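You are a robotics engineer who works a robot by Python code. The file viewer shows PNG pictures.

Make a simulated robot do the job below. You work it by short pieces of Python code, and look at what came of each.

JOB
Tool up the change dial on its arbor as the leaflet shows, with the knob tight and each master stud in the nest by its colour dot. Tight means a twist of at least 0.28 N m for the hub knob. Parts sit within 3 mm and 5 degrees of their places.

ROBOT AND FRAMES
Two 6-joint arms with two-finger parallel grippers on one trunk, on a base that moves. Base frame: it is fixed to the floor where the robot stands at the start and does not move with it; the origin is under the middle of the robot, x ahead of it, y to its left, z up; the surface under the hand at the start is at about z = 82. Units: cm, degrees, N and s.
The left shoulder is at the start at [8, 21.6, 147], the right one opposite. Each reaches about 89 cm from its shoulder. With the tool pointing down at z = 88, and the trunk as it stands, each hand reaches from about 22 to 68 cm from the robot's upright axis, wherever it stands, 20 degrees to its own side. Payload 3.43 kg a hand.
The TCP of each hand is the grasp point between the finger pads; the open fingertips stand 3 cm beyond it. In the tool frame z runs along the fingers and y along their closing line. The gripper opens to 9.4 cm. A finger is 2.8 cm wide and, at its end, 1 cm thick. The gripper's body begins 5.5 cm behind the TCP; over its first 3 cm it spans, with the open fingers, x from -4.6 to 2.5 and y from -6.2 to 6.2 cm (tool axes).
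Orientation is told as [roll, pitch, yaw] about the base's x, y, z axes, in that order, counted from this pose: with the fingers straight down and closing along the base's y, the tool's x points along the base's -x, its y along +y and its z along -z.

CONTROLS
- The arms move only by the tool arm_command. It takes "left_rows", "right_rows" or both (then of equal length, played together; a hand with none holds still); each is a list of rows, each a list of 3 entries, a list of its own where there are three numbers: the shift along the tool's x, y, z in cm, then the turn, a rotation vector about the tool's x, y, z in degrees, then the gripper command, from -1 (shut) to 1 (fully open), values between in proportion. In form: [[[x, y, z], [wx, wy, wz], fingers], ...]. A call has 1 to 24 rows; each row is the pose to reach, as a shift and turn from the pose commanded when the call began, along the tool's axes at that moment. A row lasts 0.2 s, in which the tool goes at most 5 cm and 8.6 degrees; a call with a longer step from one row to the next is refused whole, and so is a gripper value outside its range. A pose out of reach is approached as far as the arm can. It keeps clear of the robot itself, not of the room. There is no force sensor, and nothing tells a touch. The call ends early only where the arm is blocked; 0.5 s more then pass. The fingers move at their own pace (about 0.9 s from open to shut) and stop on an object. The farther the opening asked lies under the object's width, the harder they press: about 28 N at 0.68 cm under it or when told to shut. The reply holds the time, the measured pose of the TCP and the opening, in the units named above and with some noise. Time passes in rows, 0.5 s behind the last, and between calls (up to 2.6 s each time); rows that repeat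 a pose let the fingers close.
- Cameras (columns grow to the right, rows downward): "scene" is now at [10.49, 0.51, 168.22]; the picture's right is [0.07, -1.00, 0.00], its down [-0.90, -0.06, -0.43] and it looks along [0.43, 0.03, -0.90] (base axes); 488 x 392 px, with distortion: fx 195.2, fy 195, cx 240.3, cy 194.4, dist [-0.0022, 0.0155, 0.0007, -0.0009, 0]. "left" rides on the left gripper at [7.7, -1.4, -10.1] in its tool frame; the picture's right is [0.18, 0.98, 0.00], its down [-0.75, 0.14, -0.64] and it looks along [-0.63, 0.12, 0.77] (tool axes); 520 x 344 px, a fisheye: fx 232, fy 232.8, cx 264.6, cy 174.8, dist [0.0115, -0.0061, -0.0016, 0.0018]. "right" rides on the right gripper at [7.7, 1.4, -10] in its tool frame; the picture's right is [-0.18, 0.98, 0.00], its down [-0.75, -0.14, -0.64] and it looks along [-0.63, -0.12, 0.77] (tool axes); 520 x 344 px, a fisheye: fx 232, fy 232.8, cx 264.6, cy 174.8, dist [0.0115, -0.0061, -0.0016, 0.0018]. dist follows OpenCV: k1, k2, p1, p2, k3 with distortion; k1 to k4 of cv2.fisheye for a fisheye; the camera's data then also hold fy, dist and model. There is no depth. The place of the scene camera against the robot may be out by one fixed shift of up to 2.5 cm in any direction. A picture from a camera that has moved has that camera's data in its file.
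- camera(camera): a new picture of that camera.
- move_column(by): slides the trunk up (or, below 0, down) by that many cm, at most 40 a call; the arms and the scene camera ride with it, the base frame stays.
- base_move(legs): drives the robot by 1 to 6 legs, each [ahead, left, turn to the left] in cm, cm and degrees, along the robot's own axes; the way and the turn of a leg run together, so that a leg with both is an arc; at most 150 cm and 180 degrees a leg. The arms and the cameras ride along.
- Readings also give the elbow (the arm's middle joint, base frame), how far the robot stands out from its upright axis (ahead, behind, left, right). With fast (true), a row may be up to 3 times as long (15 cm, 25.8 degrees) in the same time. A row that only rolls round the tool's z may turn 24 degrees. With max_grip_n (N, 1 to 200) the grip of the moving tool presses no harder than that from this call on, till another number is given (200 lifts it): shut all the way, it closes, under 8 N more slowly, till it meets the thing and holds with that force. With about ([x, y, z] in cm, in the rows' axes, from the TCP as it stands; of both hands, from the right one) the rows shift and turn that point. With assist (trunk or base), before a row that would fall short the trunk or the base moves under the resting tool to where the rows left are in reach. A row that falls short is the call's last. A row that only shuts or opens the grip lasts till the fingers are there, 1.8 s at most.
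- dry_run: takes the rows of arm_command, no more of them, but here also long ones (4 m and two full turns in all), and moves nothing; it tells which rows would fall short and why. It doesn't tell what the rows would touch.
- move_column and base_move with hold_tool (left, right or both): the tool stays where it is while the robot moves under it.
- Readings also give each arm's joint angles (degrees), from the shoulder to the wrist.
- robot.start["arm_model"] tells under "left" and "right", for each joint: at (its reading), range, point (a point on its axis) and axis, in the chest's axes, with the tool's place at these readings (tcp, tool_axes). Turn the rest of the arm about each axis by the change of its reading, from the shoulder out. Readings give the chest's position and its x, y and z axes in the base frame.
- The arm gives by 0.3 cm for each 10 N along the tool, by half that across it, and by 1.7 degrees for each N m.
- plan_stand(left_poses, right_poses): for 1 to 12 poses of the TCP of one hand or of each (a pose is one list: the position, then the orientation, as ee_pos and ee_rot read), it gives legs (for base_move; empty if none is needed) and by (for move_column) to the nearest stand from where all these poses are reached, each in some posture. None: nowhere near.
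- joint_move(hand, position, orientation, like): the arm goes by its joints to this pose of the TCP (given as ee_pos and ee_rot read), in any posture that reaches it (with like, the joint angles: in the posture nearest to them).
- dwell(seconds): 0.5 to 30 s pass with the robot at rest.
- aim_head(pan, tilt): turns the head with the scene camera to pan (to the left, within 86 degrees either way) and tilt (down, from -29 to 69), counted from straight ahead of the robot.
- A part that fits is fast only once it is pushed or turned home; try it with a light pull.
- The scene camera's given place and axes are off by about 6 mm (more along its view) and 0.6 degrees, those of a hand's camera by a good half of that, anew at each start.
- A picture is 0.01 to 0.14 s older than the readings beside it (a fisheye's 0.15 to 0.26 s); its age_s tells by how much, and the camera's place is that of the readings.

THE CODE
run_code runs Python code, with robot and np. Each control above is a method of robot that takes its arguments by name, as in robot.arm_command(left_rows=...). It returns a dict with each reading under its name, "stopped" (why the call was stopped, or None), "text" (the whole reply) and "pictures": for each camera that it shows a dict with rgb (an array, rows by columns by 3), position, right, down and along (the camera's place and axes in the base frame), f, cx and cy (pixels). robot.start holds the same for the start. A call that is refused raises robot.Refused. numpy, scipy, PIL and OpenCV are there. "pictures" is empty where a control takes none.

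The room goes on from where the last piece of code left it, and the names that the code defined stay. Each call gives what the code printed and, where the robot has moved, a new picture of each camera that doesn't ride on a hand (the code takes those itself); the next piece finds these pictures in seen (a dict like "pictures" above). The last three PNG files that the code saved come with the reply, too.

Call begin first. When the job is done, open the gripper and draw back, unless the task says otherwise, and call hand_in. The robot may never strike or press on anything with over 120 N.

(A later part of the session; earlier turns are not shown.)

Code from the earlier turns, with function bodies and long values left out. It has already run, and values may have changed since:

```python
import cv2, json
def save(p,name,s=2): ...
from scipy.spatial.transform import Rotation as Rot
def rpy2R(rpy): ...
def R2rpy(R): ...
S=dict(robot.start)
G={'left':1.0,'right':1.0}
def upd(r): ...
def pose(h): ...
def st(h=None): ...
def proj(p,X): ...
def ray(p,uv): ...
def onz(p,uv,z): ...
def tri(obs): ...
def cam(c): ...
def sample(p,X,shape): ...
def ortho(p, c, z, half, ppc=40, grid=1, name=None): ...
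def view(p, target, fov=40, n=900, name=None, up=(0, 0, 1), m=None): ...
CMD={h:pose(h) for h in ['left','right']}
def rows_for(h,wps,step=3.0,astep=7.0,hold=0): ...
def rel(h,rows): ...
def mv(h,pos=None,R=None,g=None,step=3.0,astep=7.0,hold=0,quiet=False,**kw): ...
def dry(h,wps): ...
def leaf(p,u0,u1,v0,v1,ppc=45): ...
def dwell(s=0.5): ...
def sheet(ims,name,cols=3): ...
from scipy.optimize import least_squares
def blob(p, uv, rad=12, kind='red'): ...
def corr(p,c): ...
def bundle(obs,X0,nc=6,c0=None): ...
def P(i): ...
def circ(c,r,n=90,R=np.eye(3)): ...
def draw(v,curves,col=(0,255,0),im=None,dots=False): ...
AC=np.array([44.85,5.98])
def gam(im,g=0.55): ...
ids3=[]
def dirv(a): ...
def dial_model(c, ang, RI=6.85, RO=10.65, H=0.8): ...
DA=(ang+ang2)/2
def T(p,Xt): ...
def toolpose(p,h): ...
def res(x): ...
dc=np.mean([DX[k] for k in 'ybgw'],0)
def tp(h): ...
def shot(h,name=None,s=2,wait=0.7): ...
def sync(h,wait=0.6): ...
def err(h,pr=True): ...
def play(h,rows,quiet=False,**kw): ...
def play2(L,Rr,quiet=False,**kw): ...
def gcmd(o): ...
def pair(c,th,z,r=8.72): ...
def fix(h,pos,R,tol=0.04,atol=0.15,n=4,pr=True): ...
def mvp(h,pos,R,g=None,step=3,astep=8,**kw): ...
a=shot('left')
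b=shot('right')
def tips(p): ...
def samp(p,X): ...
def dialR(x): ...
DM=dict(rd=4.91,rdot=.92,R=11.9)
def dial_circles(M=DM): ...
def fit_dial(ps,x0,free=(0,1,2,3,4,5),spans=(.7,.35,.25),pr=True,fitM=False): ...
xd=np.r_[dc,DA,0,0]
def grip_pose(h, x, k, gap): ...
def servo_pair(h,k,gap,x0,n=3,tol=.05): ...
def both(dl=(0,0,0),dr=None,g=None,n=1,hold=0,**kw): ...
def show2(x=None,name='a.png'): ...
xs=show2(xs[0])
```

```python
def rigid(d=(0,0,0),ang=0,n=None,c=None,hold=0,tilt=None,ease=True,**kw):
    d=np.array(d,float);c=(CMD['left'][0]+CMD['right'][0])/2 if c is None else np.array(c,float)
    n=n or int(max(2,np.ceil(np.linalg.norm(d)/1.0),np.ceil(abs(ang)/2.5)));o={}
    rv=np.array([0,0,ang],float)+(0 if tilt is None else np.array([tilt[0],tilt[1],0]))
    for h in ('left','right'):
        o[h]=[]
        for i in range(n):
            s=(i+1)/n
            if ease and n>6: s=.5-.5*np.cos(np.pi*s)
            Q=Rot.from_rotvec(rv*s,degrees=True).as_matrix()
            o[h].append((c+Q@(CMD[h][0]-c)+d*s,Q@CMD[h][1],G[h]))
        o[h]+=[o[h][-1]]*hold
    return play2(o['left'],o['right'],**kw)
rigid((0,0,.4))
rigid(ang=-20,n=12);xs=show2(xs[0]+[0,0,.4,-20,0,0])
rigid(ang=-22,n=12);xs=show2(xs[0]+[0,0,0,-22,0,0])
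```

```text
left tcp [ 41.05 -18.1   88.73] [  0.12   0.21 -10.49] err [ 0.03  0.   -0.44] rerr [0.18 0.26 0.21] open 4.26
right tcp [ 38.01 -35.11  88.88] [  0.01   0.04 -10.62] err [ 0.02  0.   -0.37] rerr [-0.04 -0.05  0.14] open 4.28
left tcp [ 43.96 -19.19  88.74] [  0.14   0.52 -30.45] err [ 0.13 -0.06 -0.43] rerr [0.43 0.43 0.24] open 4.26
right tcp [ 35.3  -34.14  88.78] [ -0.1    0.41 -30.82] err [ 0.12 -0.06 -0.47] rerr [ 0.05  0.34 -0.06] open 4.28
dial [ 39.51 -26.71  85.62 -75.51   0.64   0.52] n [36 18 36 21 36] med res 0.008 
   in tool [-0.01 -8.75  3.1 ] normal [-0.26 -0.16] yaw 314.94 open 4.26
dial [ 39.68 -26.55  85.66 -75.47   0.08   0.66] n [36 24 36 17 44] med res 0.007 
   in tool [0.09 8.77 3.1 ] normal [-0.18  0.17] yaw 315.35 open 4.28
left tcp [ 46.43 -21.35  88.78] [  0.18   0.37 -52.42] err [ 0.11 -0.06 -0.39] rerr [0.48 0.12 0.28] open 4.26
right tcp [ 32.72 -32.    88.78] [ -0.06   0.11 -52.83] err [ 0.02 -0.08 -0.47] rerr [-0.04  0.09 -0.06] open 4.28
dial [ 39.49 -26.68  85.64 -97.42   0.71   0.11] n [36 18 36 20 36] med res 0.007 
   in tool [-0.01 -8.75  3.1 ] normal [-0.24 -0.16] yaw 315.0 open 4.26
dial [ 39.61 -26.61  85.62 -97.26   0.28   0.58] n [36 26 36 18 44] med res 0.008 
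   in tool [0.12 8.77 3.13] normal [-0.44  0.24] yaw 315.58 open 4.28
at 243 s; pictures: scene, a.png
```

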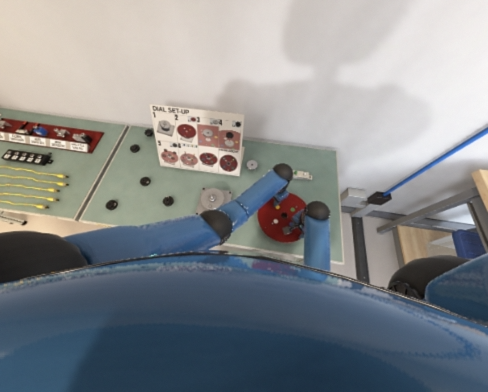

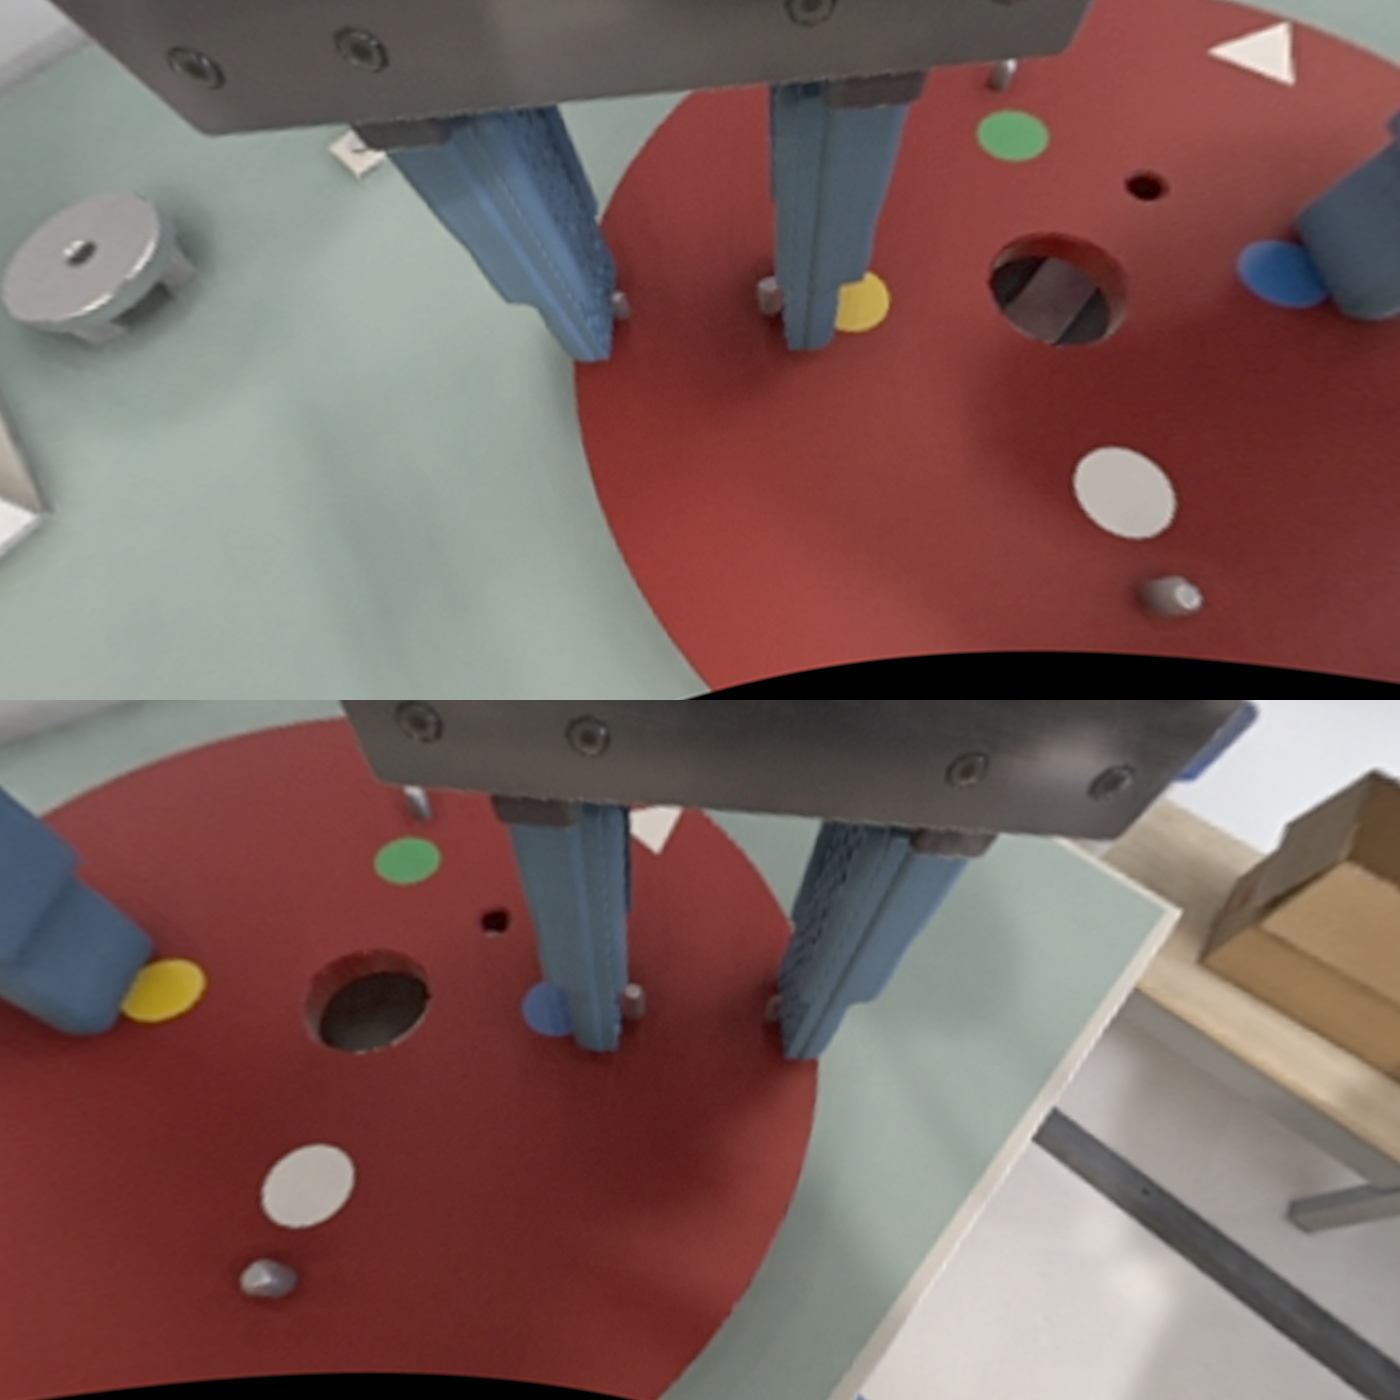

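```python
rigid((0,0,-1.2),n=6)
both(g=gcmd(6.4),hold=3)
both((0,0,3.5),n=4)
xs=show2(np.r_[39.55,-26.65,84.88,-97.4,0,0]);xd=np.mean(xs,0);xd[4:]=0
rigid(ang=90,n=18)
servo_pair('left',2,1.5,xd,1);servo_pair('right',0,1.5,xd,1)
show2(xd)
```

```text
left tcp [ 46.48 -21.31  87.92] [  0.19   0.23 -52.39] err [ 0.16 -0.01 -0.05] rerr [0.37 0.02 0.31] open 4.26
right tcp [ 32.75 -31.98  88.  ] [  0.03  -0.11 -52.93] err [ 0.06 -0.07 -0.04] rerr [-0.17 -0.11 -0.16] open 4.28
left tcp [ 46.41 -21.42  87.98] [  0.05  -0.04 -52.37] err [ 0.09 -0.12  0.01] rerr [ 0.07 -0.03  0.32] open 6.38
right tcp [ 32.97 -31.86  88.02] [  0.03  -0.15 -52.96] err [ 0.28  0.05 -0.03] rerr [-0.2  -0.14 -0.19] open 6.31
left tcp [ 46.33 -21.26  91.39] [ -0.1    0.34 -52.42] err [ 0.02  0.04 -0.08] rerr [0.28 0.32 0.28] open 6.38
right tcp [ 32.63 -31.99  91.32] [  0.03   0.04 -52.85] err [-0.06 -0.08 -0.22] rerr [-0.05 -0.02 -0.08] open 6.38
dial [ 39.53 -26.62  84.88 -97.33   0.46  -0.01] n [26 29 36 36 72] med res 0.008 
   in tool [-0.1  -8.68  6.53] normal [-0.02 -0.39] yaw 315.08 open 6.38
dial [ 39.7  -26.7   84.82 -97.19   0.18   0.33] n [36 36 36 28 76] med res 0.007 
   in tool [-0.05  8.81  6.49] normal [-0.3   0.17] yaw 315.66 open 6.38
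left tcp [ 34.23 -19.99  91.38] [ 0.41 -0.24 37.51] err [ 0.04 -0.2  -0.09] rerr [0.44 0.13 0.21] open 6.38
right tcp [ 44.8  -33.41  91.3 ] [ 0.04  0.25 36.92] err [-0.01  0.01 -0.25] rerr [-0.09  0.12 -0.32] open 6.38
left dial [ 39.55 -26.71  84.83 -97.35] off in tool axes [ 0.1  -0.16 -2.05] w [ 0.46  0.07 -0.16]
left dial [ 39.61 -26.68  84.78 -97.26] off in tool axes [ 0.03 -0.08  0.11] w [-0.01  0.03 -0.19]
right dial [ 39.58 -26.51  84.87 -97.26] off in tool axes [ 0.1   0.07 -1.95] w [-0.12  0.19 -0.87]
right dial [ 39.68 -26.55  84.84 -97.25] off in tool axes [-0.01  0.08  0.06] w [ 0.42 -0.22  0.15]
dial [ 39.6  -26.67  84.8  -97.29   0.22   0.42] n [28 25 14 36 55] med res 0.010 
   in tool [-0.05 -8.62  4.37] normal [-0.18 -0.42] yaw 225.16 open 6.38
dial [ 39.66 -26.54  84.86 -97.23  -0.22   0.01] n [21 27 26 36 63] med res 0.008 
   in tool [0.04 8.63 4.46] normal [-0.59  0.36] yaw 224.87 open 6.38
at 257 s; pictures: scene, a.png
```

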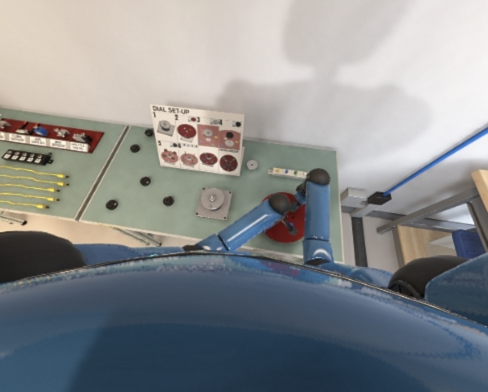

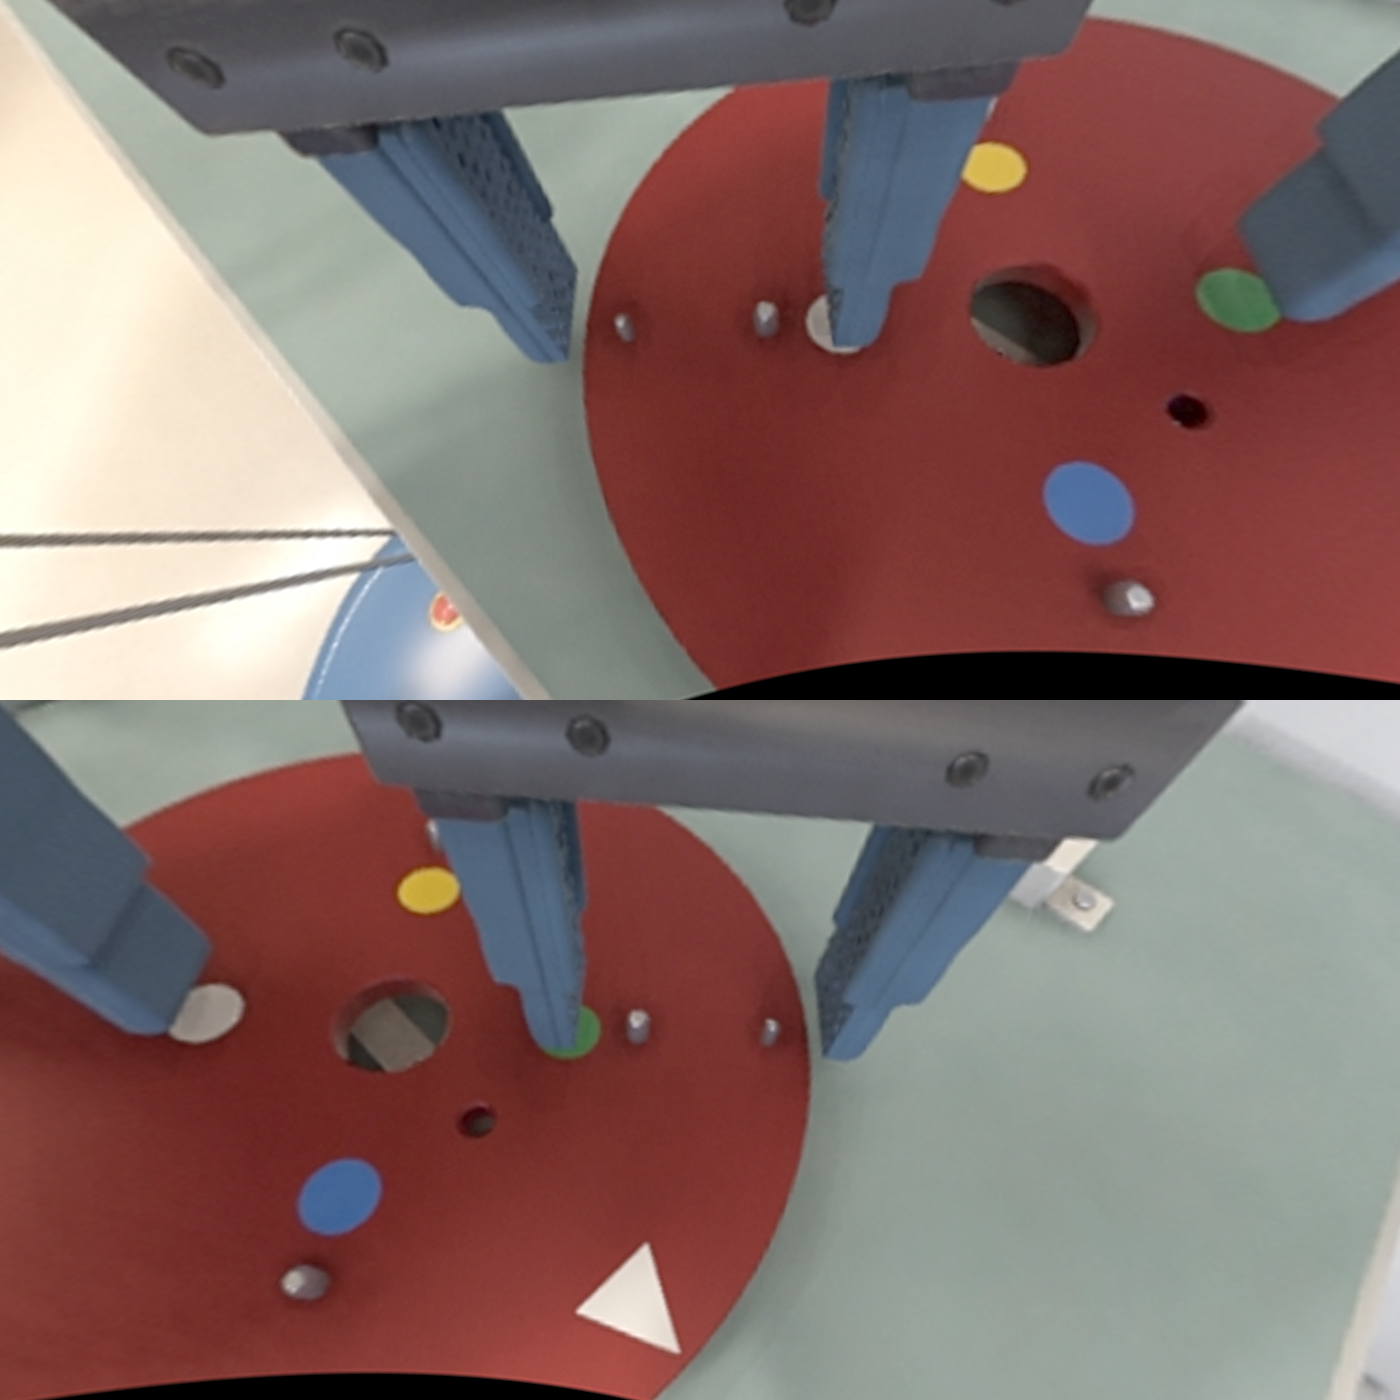

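```python
DM['rp']=8.75
def grip_pose(h,x,k,gap):
    th=x[3]+45+90*k; p=np.array([x[0],x[1],x[2]+3+gap])+8.75*dirv(th)
    return p,rpy2R((0,0,th-90 if h=='left' else th+90))
servo_pair('left',2,.06,xd,2,.07);servo_pair('right',0,.06,xd,2,.07)
both(g=gcmd(5.0),hold=2);both(g=-1,hold=5)
xs=show2(xd)
assert abs(S['left_opening']-4.27)<.1 and abs(S['right_opening']-4.27)<.1
rigid((0,0,1.2),n=5);xs=show2(xd+[0,0,.8,0,0,0])
rigid(ang=-40,n=20);xs=show2(xs[0]+[0,0,0,-40,0,0])
```

```text
left dial [ 39.6  -26.67  84.78 -97.31] off in tool axes [ 0.03 -0.12 -1.34] w [-0.01  0.03 -0.14]
left dial [ 39.67 -26.79  84.8  -97.27] off in tool axes [ 0.01  0.12 -0.07] w [-0.14 -0.02 -0.17]
left dial [ 39.6  -26.72  84.75 -97.29] off in tool axes [ 0.04  0.06 -0.07] w [-0.15 -0.11  0.29]
right dial [ 39.67 -26.53  84.82 -97.26] off in tool axes [ 0.01  0.15 -1.43] w [ 0.4  -0.26  0.16]
right dial [ 39.58 -26.54  84.96 -97.29] off in tool axes [-0.02 -0.09 -0.11] w [-0.15  0.26  0.19]
right dial [ 39.66 -26.48  84.84 -97.24] off in tool axes [ 0.01  0.04 -0.07] w [-0.06 -0.16 -0.17]
left tcp [ 34.28 -19.82  88.09] [-0.    0.05 38.01] err [ 0.1  -0.04  0.21] rerr [0.12 0.15 0.01] open 5.0
right tcp [ 44.96 -33.33  87.97] [-0.05 -0.09 37.57] err [-0.02  0.04 -0.  ] rerr [ 0.07  0.06 -0.02] open 4.97
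left tcp [ 34.3  -19.81  88.09] [ 0.15  0.21 38.05] err [ 0.12 -0.03  0.2 ] rerr [0.14 0.37 0.05] open 4.26
right tcp [ 45.03 -33.59  88.05] [-0.3  -0.15 37.47] err [ 0.05 -0.22  0.07] rerr [-0.09 -0.15 -0.12] open 4.29
dial [ 39.69 -26.69  84.94 -97.24   0.18   0.46] n [24 36 18 36 38] med res 0.011 
   in tool [-0.01 -8.75  3.12] normal [-0.03 -0.27] yaw 224.71 open 4.26
dial [ 39.68 -26.66  84.94 -97.25  -0.29  -0.03] n [18 36 23 36 44] med res 0.007 
   in tool [0.04 8.77 3.06] normal [-0.31 -0.06] yaw 225.28 open 4.29
left tcp [ 34.32 -19.74  88.9 ] [ 0.15  0.33 37.87] err [ 0.14  0.04 -0.18] rerr [ 0.07  0.46 -0.13] open 4.26
right tcp [ 45.05 -33.55  88.84] [-0.24 -0.01 37.44] err [ 0.07 -0.17 -0.34] rerr [-0.13  0.   -0.15] open 4.29
dial [ 39.7  -26.65  85.78 -97.4    0.08   0.39] n [24 36 18 36 38] med res 0.010 
   in tool [-0.01 -8.75  3.12] normal [ 0.06 -0.28] yaw 224.7 open 4.26
dial [ 39.72 -26.61  85.77 -97.28  -0.41   0.03] n [18 36 24 36 44] med res 0.007 
   in tool [0.03 8.77 3.07] normal [-0.3  -0.05] yaw 225.26 open 4.29
left tcp [ 40.05 -17.97  88.89] [-0.11  0.36 -2.15] err [ 0.24 -0.07 -0.2 ] rerr [ 0.09  0.35 -0.15] open 4.26
right tcp [ 39.45 -35.39  88.99] [ 0.02  0.04 -2.36] err [ 0.1  -0.14 -0.18] rerr [0.16 0.12 0.05] open 4.29
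dial [  39.75  -26.72   85.74 -137.24    0.41    0.26] n [24 36 18 36 38] med res 0.010 
   in tool [-0.05 -8.75  3.17] normal [ 0.09 -0.52] yaw 224.9 open 4.26
dial [  39.77  -26.63   85.89 -137.04   -0.13    0.25] n [18 36 24 36 44] med res 0.008 
   in tool [0.05 8.77 3.11] normal [-0.21  0.15] yaw 225.31 open 4.29
at 273 s; pictures: scene, a.png
```

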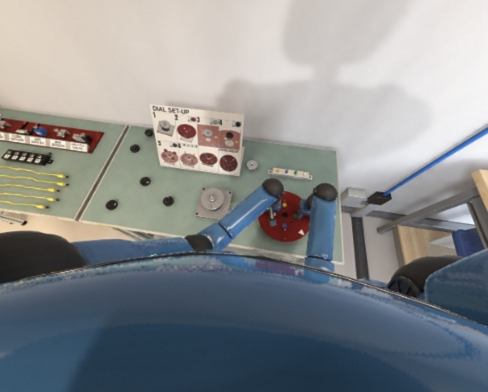

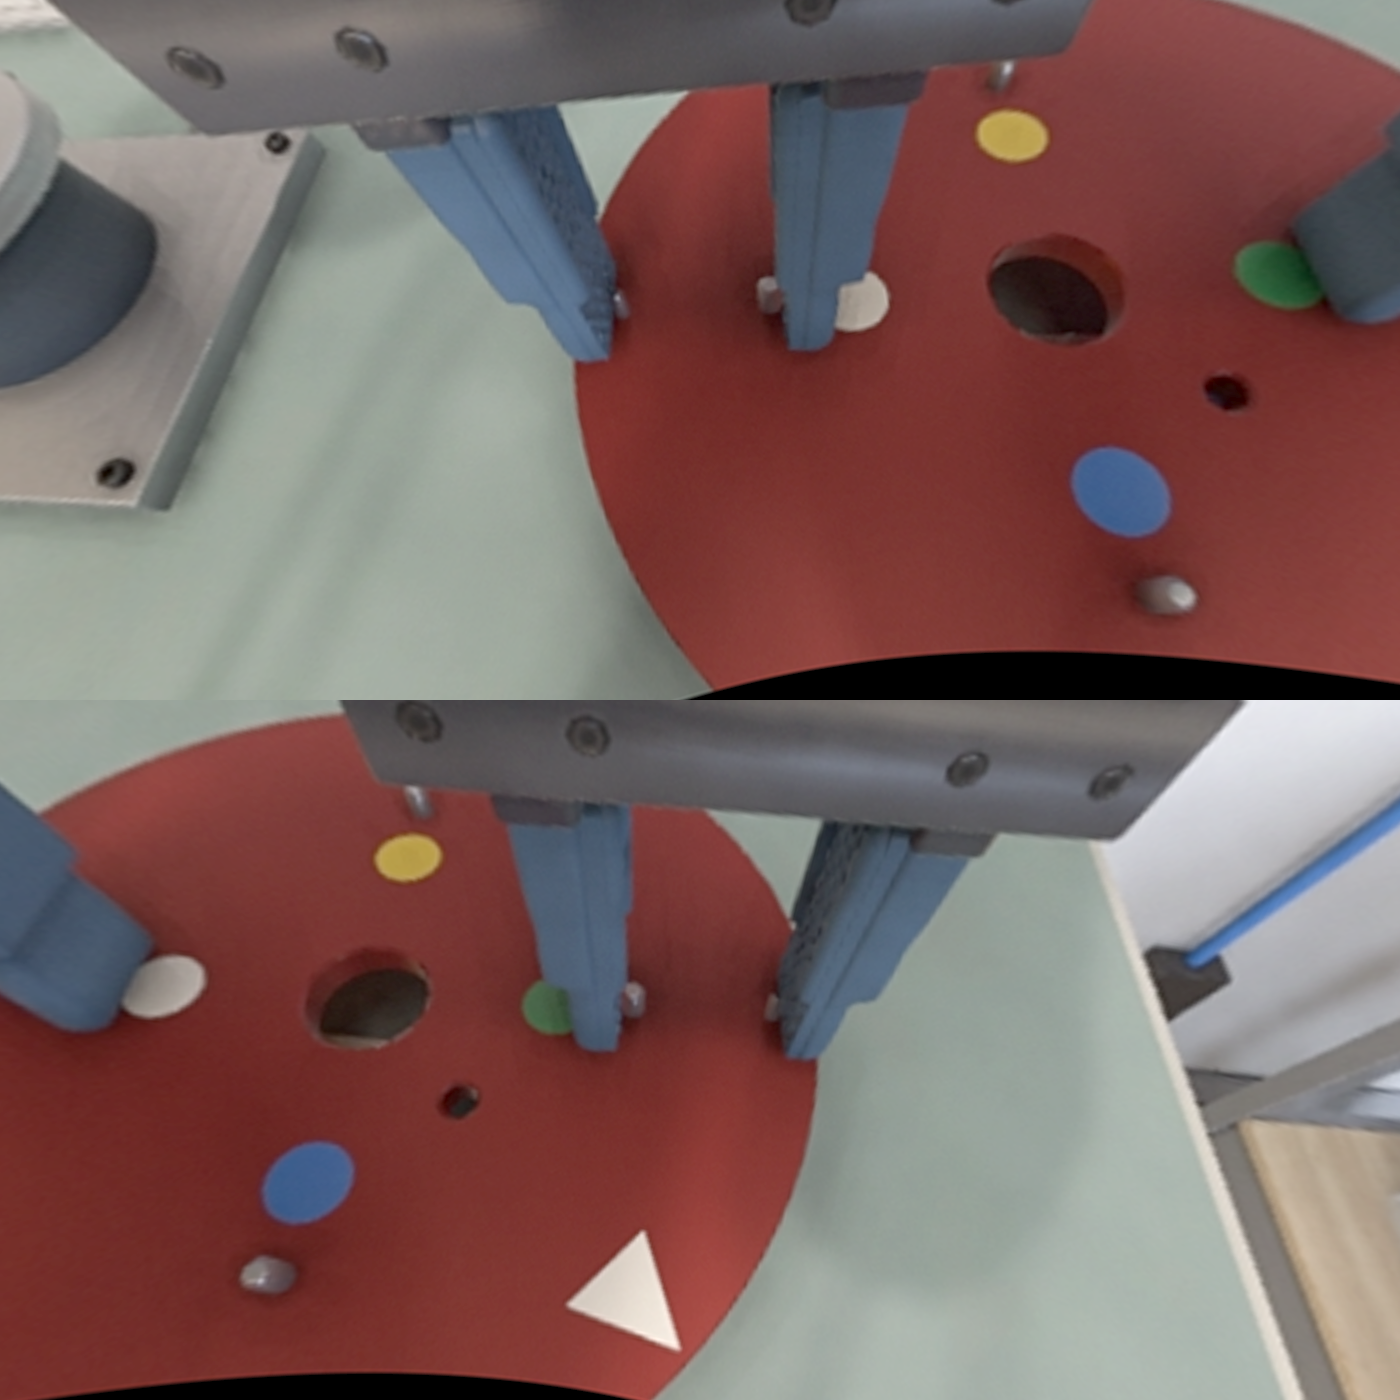

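```python
rigid(ang=-186.0+137.15,n=22);xs=show2(xs[0]+[0,0,0,-48.8,0,0])
rigid((0,0,-1.2),n=6)
both(g=gcmd(5.6),hold=3)
xd=np.r_[39.7,-26.65,84.88,174.0,0,0]
servo_pair('left',2,.03,xd,2,.06);servo_pair('right',0,.03,xd,2,.06)
both(g=gcmd(4.9),hold=2);both(g=-1,hold=5)
xs=show2(xd)
def dry2(d):
    o={h:[(CMD[h][0]+np.array(q,float),CMD[h][1],G[h]) for q in d] for h in ('left','right')}
    print(robot.dry_run(left_rows=rel('left',o['left']),right_rows=rel('right',o['right']))['text'])
dry2([(0,0,9),(2.5,16,9),(5.2,32.6,9),(5.2,32.6,4.3)])
```

```text
left tcp [ 46.34 -21.11  88.81] [ -0.72   0.23 -50.76] err [ 0.07 -0.07 -0.27] rerr [-0.17  0.55  0.09] open 4.26
right tcp [ 32.97 -32.19  88.97] [ -0.4    0.21 -51.24] err [ 0.08 -0.08 -0.2 ] rerr [0.07 0.39 0.02] open 4.29
dial [  39.64  -26.73   85.77 -185.44    0.17    0.3 ] n [24 36 18 36 37] med res 0.007 
   in tool [-0.1  -8.75  3.19] normal [-0.11 -0.51] yaw 225.26 open 4.26
dial [  39.78  -26.61   85.73 -185.36   -0.22    0.7 ] n [17 36 26 36 44] med res 0.007 
   in tool [0.13 8.77 3.16] normal [-0.06  0.38] yaw 225.78 open 4.29
left tcp [ 46.35 -21.06  88.1 ] [ -0.3    0.09 -50.67] err [ 0.08 -0.01  0.22] rerr [-0.01  0.14  0.18] open 4.26
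right tcp [ 32.9  -32.17  88.08] [  0.14   0.04 -51.08] err [ 0.01 -0.07  0.11] rerr [ 0.28 -0.14  0.18] open 4.29
left tcp [ 46.29 -21.04  88.03] [ -0.     0.04 -50.74] err [0.02 0.   0.15] rerr [ 0.14 -0.12  0.11] open 5.7
right tcp [ 32.98 -32.14  87.94] [  0.02  -0.03 -51.1 ] err [ 0.09 -0.03 -0.03] rerr [ 0.15 -0.09  0.16] open 5.67
left dial [ 39.53 -26.74  84.87 174.71] off in tool axes [ 0.07  0.1  -0.13] w [ 0.03  0.01 -0.45]
left dial [ 39.72 -26.64  84.9  174.67] off in tool axes [ 0.07  0.01 -0.12] w [ 0.04 -0.13 -0.33]
left dial [ 39.59 -26.77  84.85 174.72] off in tool axes [ 0.04 -0.01 -0.12] w [0.07 0.02 0.23]
right dial [ 39.79 -26.53  84.83 174.69] off in tool axes [ 0.08 -0.11 -0.09] w [-0.1  -0.06 -0.84]
right dial [ 39.71 -26.58  84.81 174.68] off in tool axes [ 0.08 -0.06 -0.09] w [-0.04 -0.04 -0.39]
right dial [ 39.76 -26.65  84.98 174.65] off in tool axes [ 0.05  0.02 -0.07] w [ 0.01 -0.05  0.12]
left tcp [ 46.36 -21.08  88.02] [ -0.1    0.1  -49.99] err [0.07 0.07 0.02] rerr [-0.06  0.12  0.06] open 4.87
right tcp [ 33.05 -32.23  88.08] [  0.03  -0.03 -50.24] err [ 0.04 -0.04  0.  ] rerr [-0.02  0.01 -0.01] open 4.87
left tcp [ 46.38 -21.1   87.99] [ -0.15  -0.02 -49.96] err [ 0.09  0.06 -0.01] rerr [-0.18  0.09  0.08] open 4.27
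right tcp [ 33.22 -32.25  87.98] [  0.06   0.01 -50.1 ] err [ 0.21 -0.07 -0.1 ] rerr [0.03 0.01 0.13] open 4.28
dial [ 39.68 -26.72  84.85 174.74   0.45  -0.15] n [23 36 18 36 37] med res 0.011 
   in tool [ 0.01 -8.75  3.16] normal [-0.26 -0.55] yaw 224.71 open 4.27
dial [ 39.93 -26.61  84.91 174.87   0.13   0.23] n [17 36 26 36 44] med res 0.007 
   in tool [0.03 8.77 3.08] normal [-0.24  0.16] yaw 224.97 open 4.28
every row is in reach
at 290 s; pictures: scene, a.png
```

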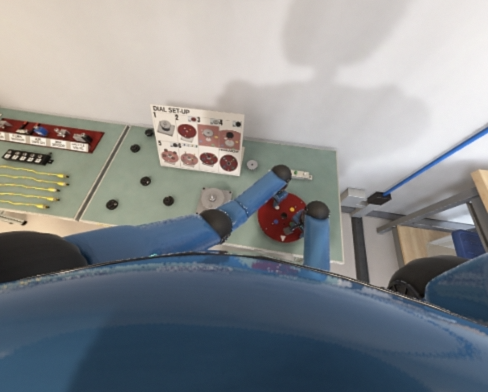

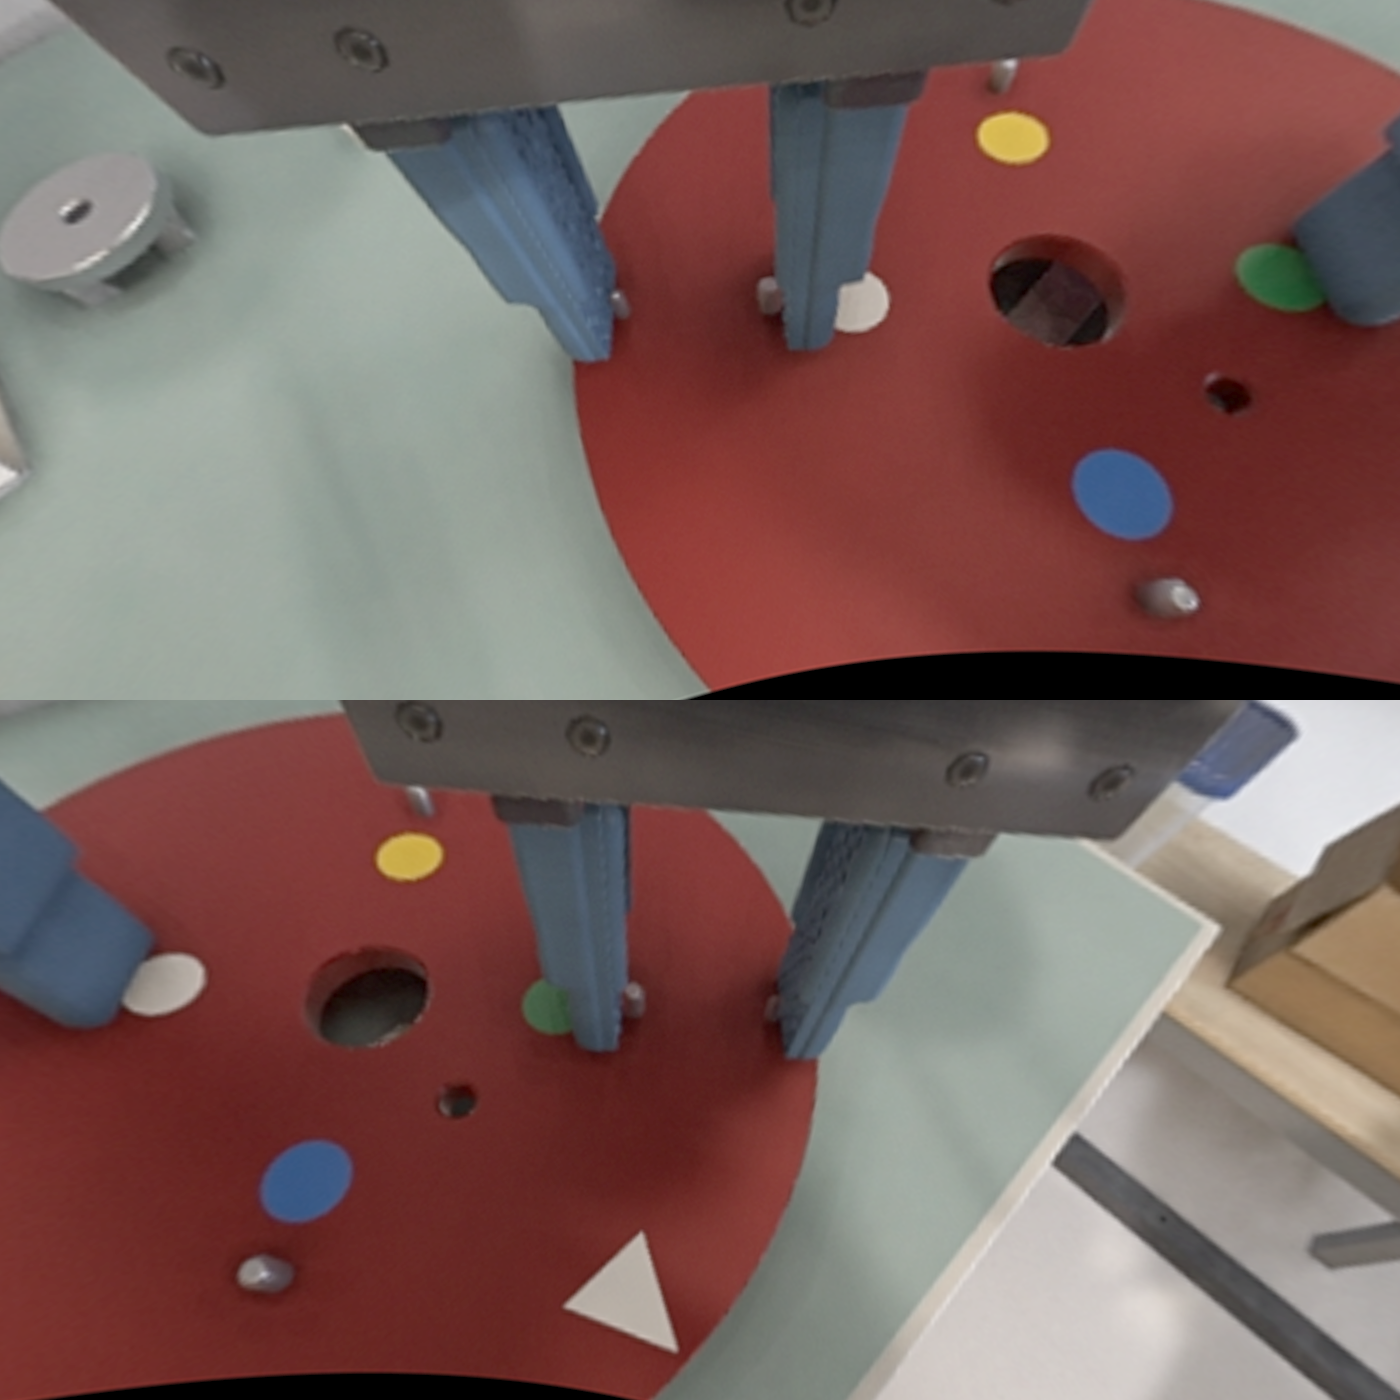

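```python
rigid((0,0,1.5),n=5);xs=show2(xd+[0,0,.9,0,0,0])
rigid((0,0,7.7),n=12);xs=show2(xs[0]+[0,0,7.7,0,0,0])
assert xs[0][2]>93.0
rigid((2.0,14,0),n=22);xs=show2(xs[0]+[2,14,0,0,0,0])
```

```text
left tcp [ 46.43 -21.06  88.91] [ -0.43   0.24 -49.93] err [ 0.14  0.09 -0.59] rerr [-0.17  0.47  0.12] open 4.27
right tcp [ 33.12 -32.44  88.95] [ -0.3    0.13 -50.17] err [ 0.11 -0.26 -0.63] rerr [-0.11  0.37  0.06] open 4.28
dial [ 39.72 -26.76  85.83 174.82   0.35   0.26] n [23 36 18 36 37] med res 0.010 
   in tool [ 0.01 -8.75  3.16] normal [-0.2  -0.54] yaw 224.69 open 4.27
dial [ 39.72 -26.63  85.85 174.81  -0.11   0.65] n [17 36 26 36 44] med res 0.007 
   in tool [0.03 8.77 3.08] normal [-0.23  0.18] yaw 224.94 open 4.28
left tcp [ 46.5  -21.3   96.61] [ -0.42   0.24 -50.12] err [ 0.21 -0.15 -0.59] rerr [-0.15  0.46 -0.08] open 4.27
right tcp [ 33.18 -32.47  96.64] [ -0.3    0.12 -50.33] err [ 0.18 -0.29 -0.64] rerr [-0.11  0.35 -0.09] open 4.28
dial [ 39.78 -26.9   93.5  174.59   0.44   0.16] n [24 36 18 36 37] med res 0.010 
   in tool [ 0.01 -8.75  3.16] normal [-0.19 -0.55] yaw 224.7 open 4.27
dial [ 39.92 -26.85  93.49 174.64   0.05   0.6 ] n [17 36 26 36 44] med res 0.008 
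   in tool [0.03 8.77 3.08] normal [-0.3   0.16] yaw 224.96 open 4.28
left tcp [48.45 -7.21 96.88] [ -0.39   0.24 -50.  ] err [ 0.16 -0.05 -0.32] rerr [-0.14  0.43  0.04] open 4.27
right tcp [ 35.17 -18.33  96.95] [  0.15   0.14 -50.12] err [ 0.16 -0.14 -0.33] rerr [0.19 0.02 0.11] open 4.28
dial [ 41.7  -12.84  93.76 174.71   0.31   0.29] n [24 36 18 36 36] med res 0.009 
   in tool [ 0.01 -8.75  3.15] normal [-0.18 -0.41] yaw 224.7 open 4.27
dial [ 41.86 -12.69  93.75 174.77  -0.16   0.71] n [18 36 26 36 43] med res 0.009 
   in tool [0.01 8.77 3.2 ] normal [-0.19  0.75] yaw 224.89 open 4.28
at 301 s; pictures: scene, a.png
```

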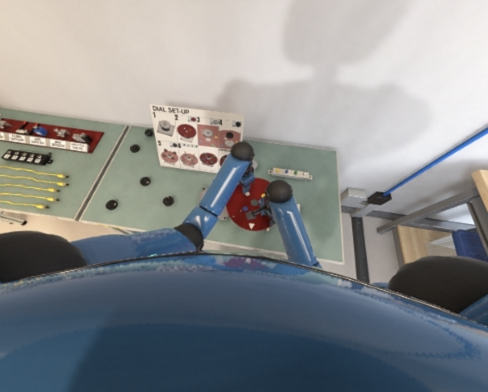

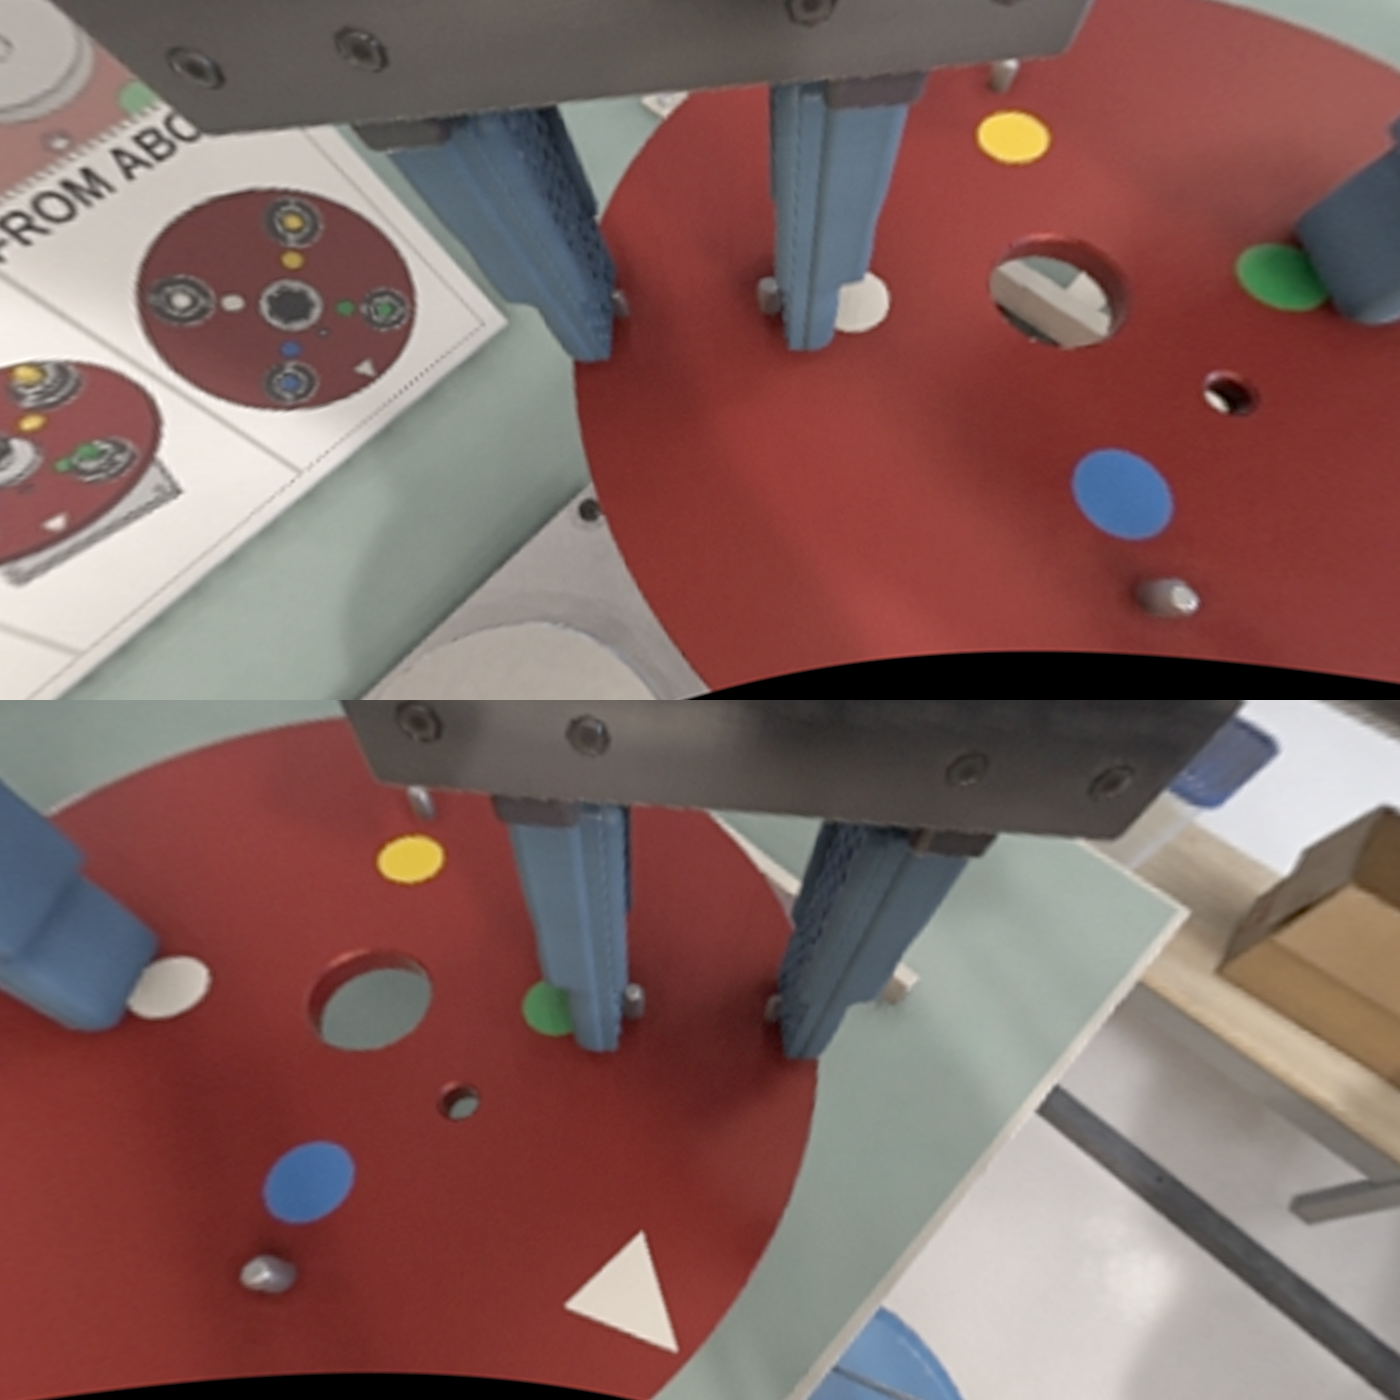

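```python
def show3(x,name='a.png',zoom=45):
    a=shot('left');b=shot('right',wait=0);ims=[];xs=[]
    for p in (a,b):
        xx=fit_dial([p],x);xs.append(xx)
        print('   in tool',p['R'].T@(xx[:3]-p['tcp']),'normal',np.degrees(p['R'].T@dialR(xx)[:,2])[:2],'open',p['open'])
        v=view(p,xx[:3]+1.5*dirv(xx[3]),fov=zoom,n=750); v['rgb']=gam(v['rgb'],.7)
        cur=[circ((*xx[:2],91.4),.5,45),circ((*xx[:2],89.45),.5,45),circ((*xx[:2],89.45),1.45),circ(np.r_[xx[:2],89.3]+3.95*dirv(xx[3]),.3,24)]
        ims.append(draw(v,cur,dots=True))
    sheet(ims,name,2);return xs,(a,b)
x=np.mean(xs,0);d=np.r_[AC-x[:2],0]
rigid(d,ang=174.0-x[3],n=24);xs,ab=show3(x+np.r_[d,174-x[3],0,0])
```

```text
left tcp [51.72 11.52 96.7 ] [ -0.44   0.31 -50.92] err [ 0.29  0.02 -0.5 ] rerr [-0.1   0.52 -0.13] open 4.27
right tcp [38.04  0.72 96.79] [ -0.18   0.   -50.68] err [ 0.03  0.08 -0.49] rerr [-0.13  0.19  0.3 ] open 4.28
dial [ 44.88   6.05  93.66 173.49  -0.16   0.2 ] n [22 36 18 36 34] med res 0.008 
   in tool [ 0.06 -8.75  3.11] normal [ 0.31 -0.17] open 4.27
dial [ 44.9    6.16  93.54 173.5   -0.58   0.73] n [17 36 26 36 32] med res 0.007 
   in tool [-0.12  8.77  3.23] normal [-0.01  0.76] open 4.28
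at 307 s; pictures: scene, a.png
```

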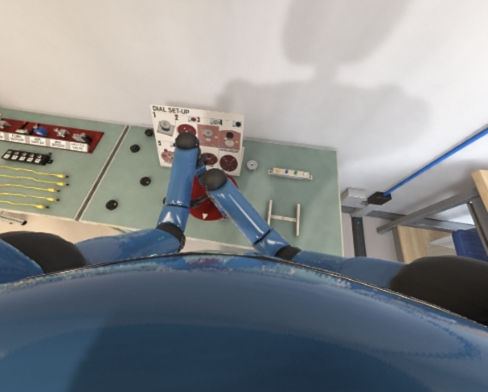

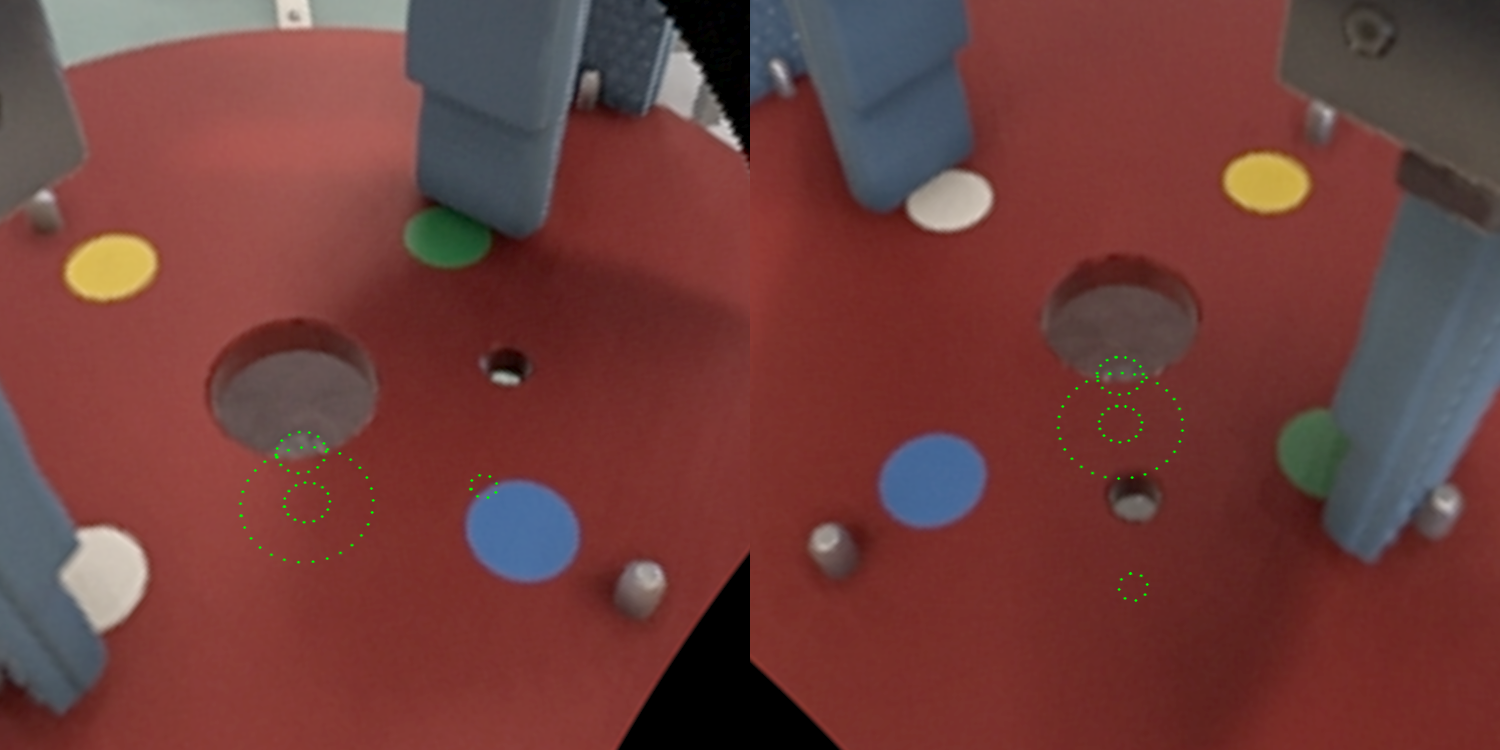

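```python
x=np.mean(xs,0);d=np.r_[(AC-x[:2])*.5,90.7-x[2]]
rigid(d,ang=.4,n=8);xs,ab=show3(x+np.r_[d,.4,0,0],zoom=30)
```

```text
left tcp [51.62 11.5  93.93] [ -0.57   0.19 -50.48] err [ 0.24  0.01 -0.38] rerr [-0.29  0.55 -0.09] open 4.27
right tcp [37.87  0.52 94.07] [ -0.18  -0.02 -50.19] err [-0.15 -0.02 -0.32] rerr [-0.14  0.18  0.39] open 4.28
dial [ 44.8    5.97  90.92 173.94  -0.36   0.33] n [24 36 18 36 36] med res 0.008 
   in tool [ 0.06 -8.75  3.11] normal [ 0.26 -0.1 ] open 4.27
dial [ 44.68   6.05  90.8  174.02  -0.8    0.71] n [18 36 26 36 34] med res 0.007 
   in tool [-0.12  8.77  3.25] normal [0.15 0.87] open 4.28
at 310 s; pictures: scene, a.png
```

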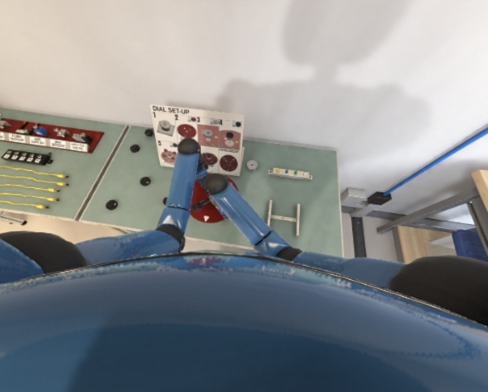

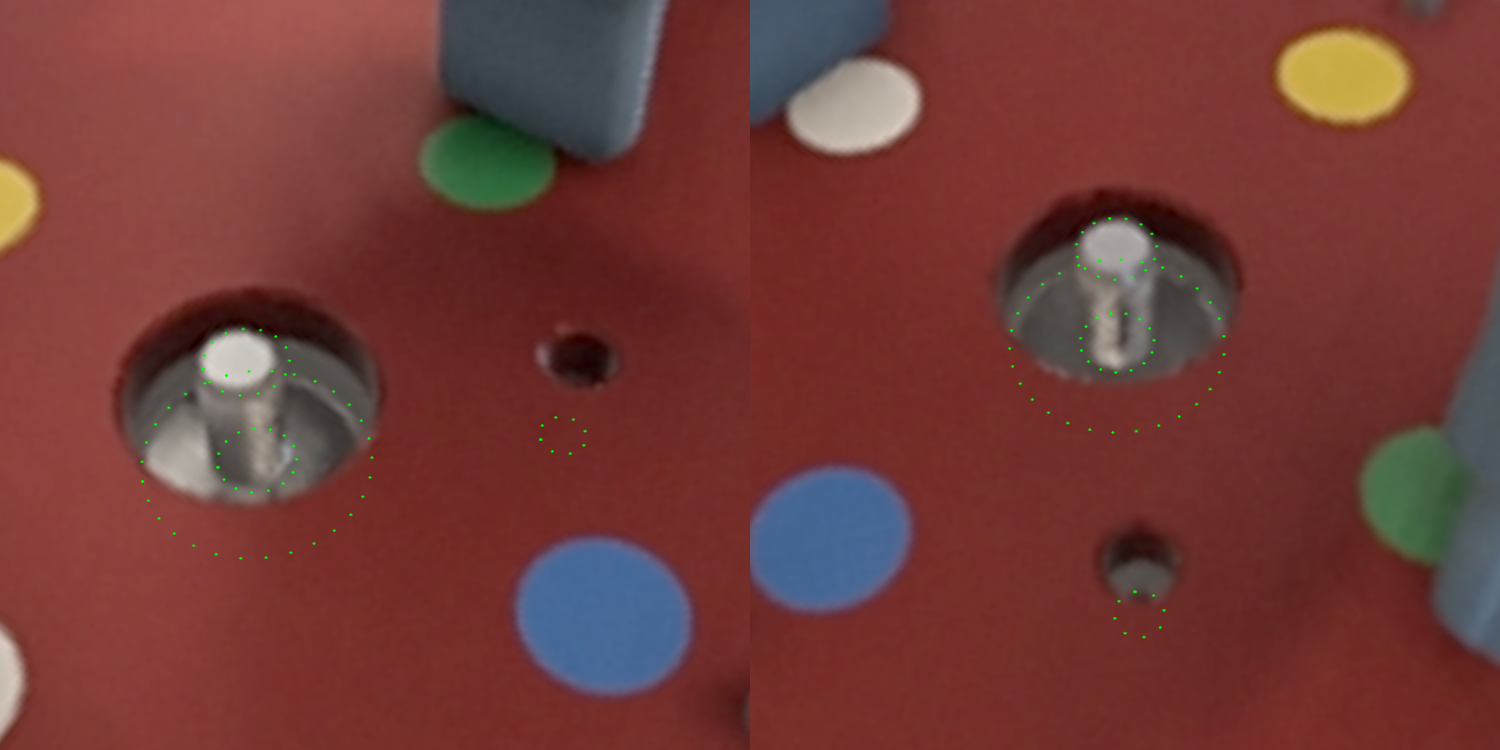

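```python
x=np.mean(xs,0)
rigid((.08,.01,-.5),n=3);xs,ab=show3(x+[.08,0,-.5,0,0,0],zoom=30,name='b.png')
rigid((0,0,-.5),n=3);xs,ab=show3(xs[0]+[0,0,-.4,0,0,0],zoom=30,name='c.png')
rigid((0,0,-.5),n=3);xs,ab=show3(xs[0]+[0,0,-.4,0,0,0],zoom=30)
```

```text
left tcp [51.69 11.45 93.27] [ -0.54   0.2  -50.26] err [ 0.23 -0.04 -0.54] rerr [-0.26  0.53  0.13] open 4.27
right tcp [38.21  0.5  93.48] [ -0.07   0.12 -49.95] err [ 0.1  -0.05 -0.41] rerr [0.03 0.18 0.62] open 4.28
dial [ 44.88   5.89  90.22 174.1   -0.28   0.33] n [24 36 18 36 36] med res 0.009 
   in tool [ 0.06 -8.75  3.12] normal [ 0.2  -0.09] open 4.27
dial [ 44.98   6.05  90.2  174.19  -0.67   0.68] n [18 36 26 36 35] med res 0.008 
   in tool [-0.12  8.77  3.25] normal [0.19 0.89] open 4.28
left tcp [51.64 11.39 92.77] [ -0.48   0.11 -50.46] err [ 0.19 -0.11 -0.53] rerr [-0.29  0.42 -0.07] open 4.27
right tcp [38.06  0.51 92.97] [ -0.14   0.09 -50.2 ] err [-0.04 -0.04 -0.41] rerr [-0.03  0.21  0.38] open 4.28
dial [ 44.83   5.86  89.72 173.96  -0.38   0.25] n [24 36 18 36 27] med res 0.010 
   in tool [ 0.06 -8.75  3.11] normal [ 0.26 -0.09] open 4.27
dial [ 44.86   6.04  89.68 174.    -0.77   0.76] n [18 36 26 36 36] med res 0.008 
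   in tool [-0.12  8.77  3.25] normal [0.21 0.89] open 4.28
left tcp [51.64 11.43 92.63] [ -0.05   0.24 -50.44] err [ 0.19 -0.06 -0.18] rerr [ 0.08  0.18 -0.05] open 4.27
right tcp [38.03  0.51 92.58] [  0.35  -0.02 -50.31] err [-0.08 -0.03 -0.3 ] rerr [ 0.19 -0.23  0.26] open 4.28
dial [ 44.84   5.91  89.52 173.98   0.23   0.07] n [24 36 18 36 29] med res 0.010 
   in tool [ 0.06 -8.75  3.11] normal [ 0.03 -0.11] open 4.27
dial [ 44.86   6.04  89.39 173.9   -0.19   0.39] n [18 36 26 36 35] med res 0.007 
   in tool [-0.11  8.77  3.25] normal [-0.15  0.8 ] open 4.28
at 315 s; pictures: scene, b.png, c.png, a.png
```

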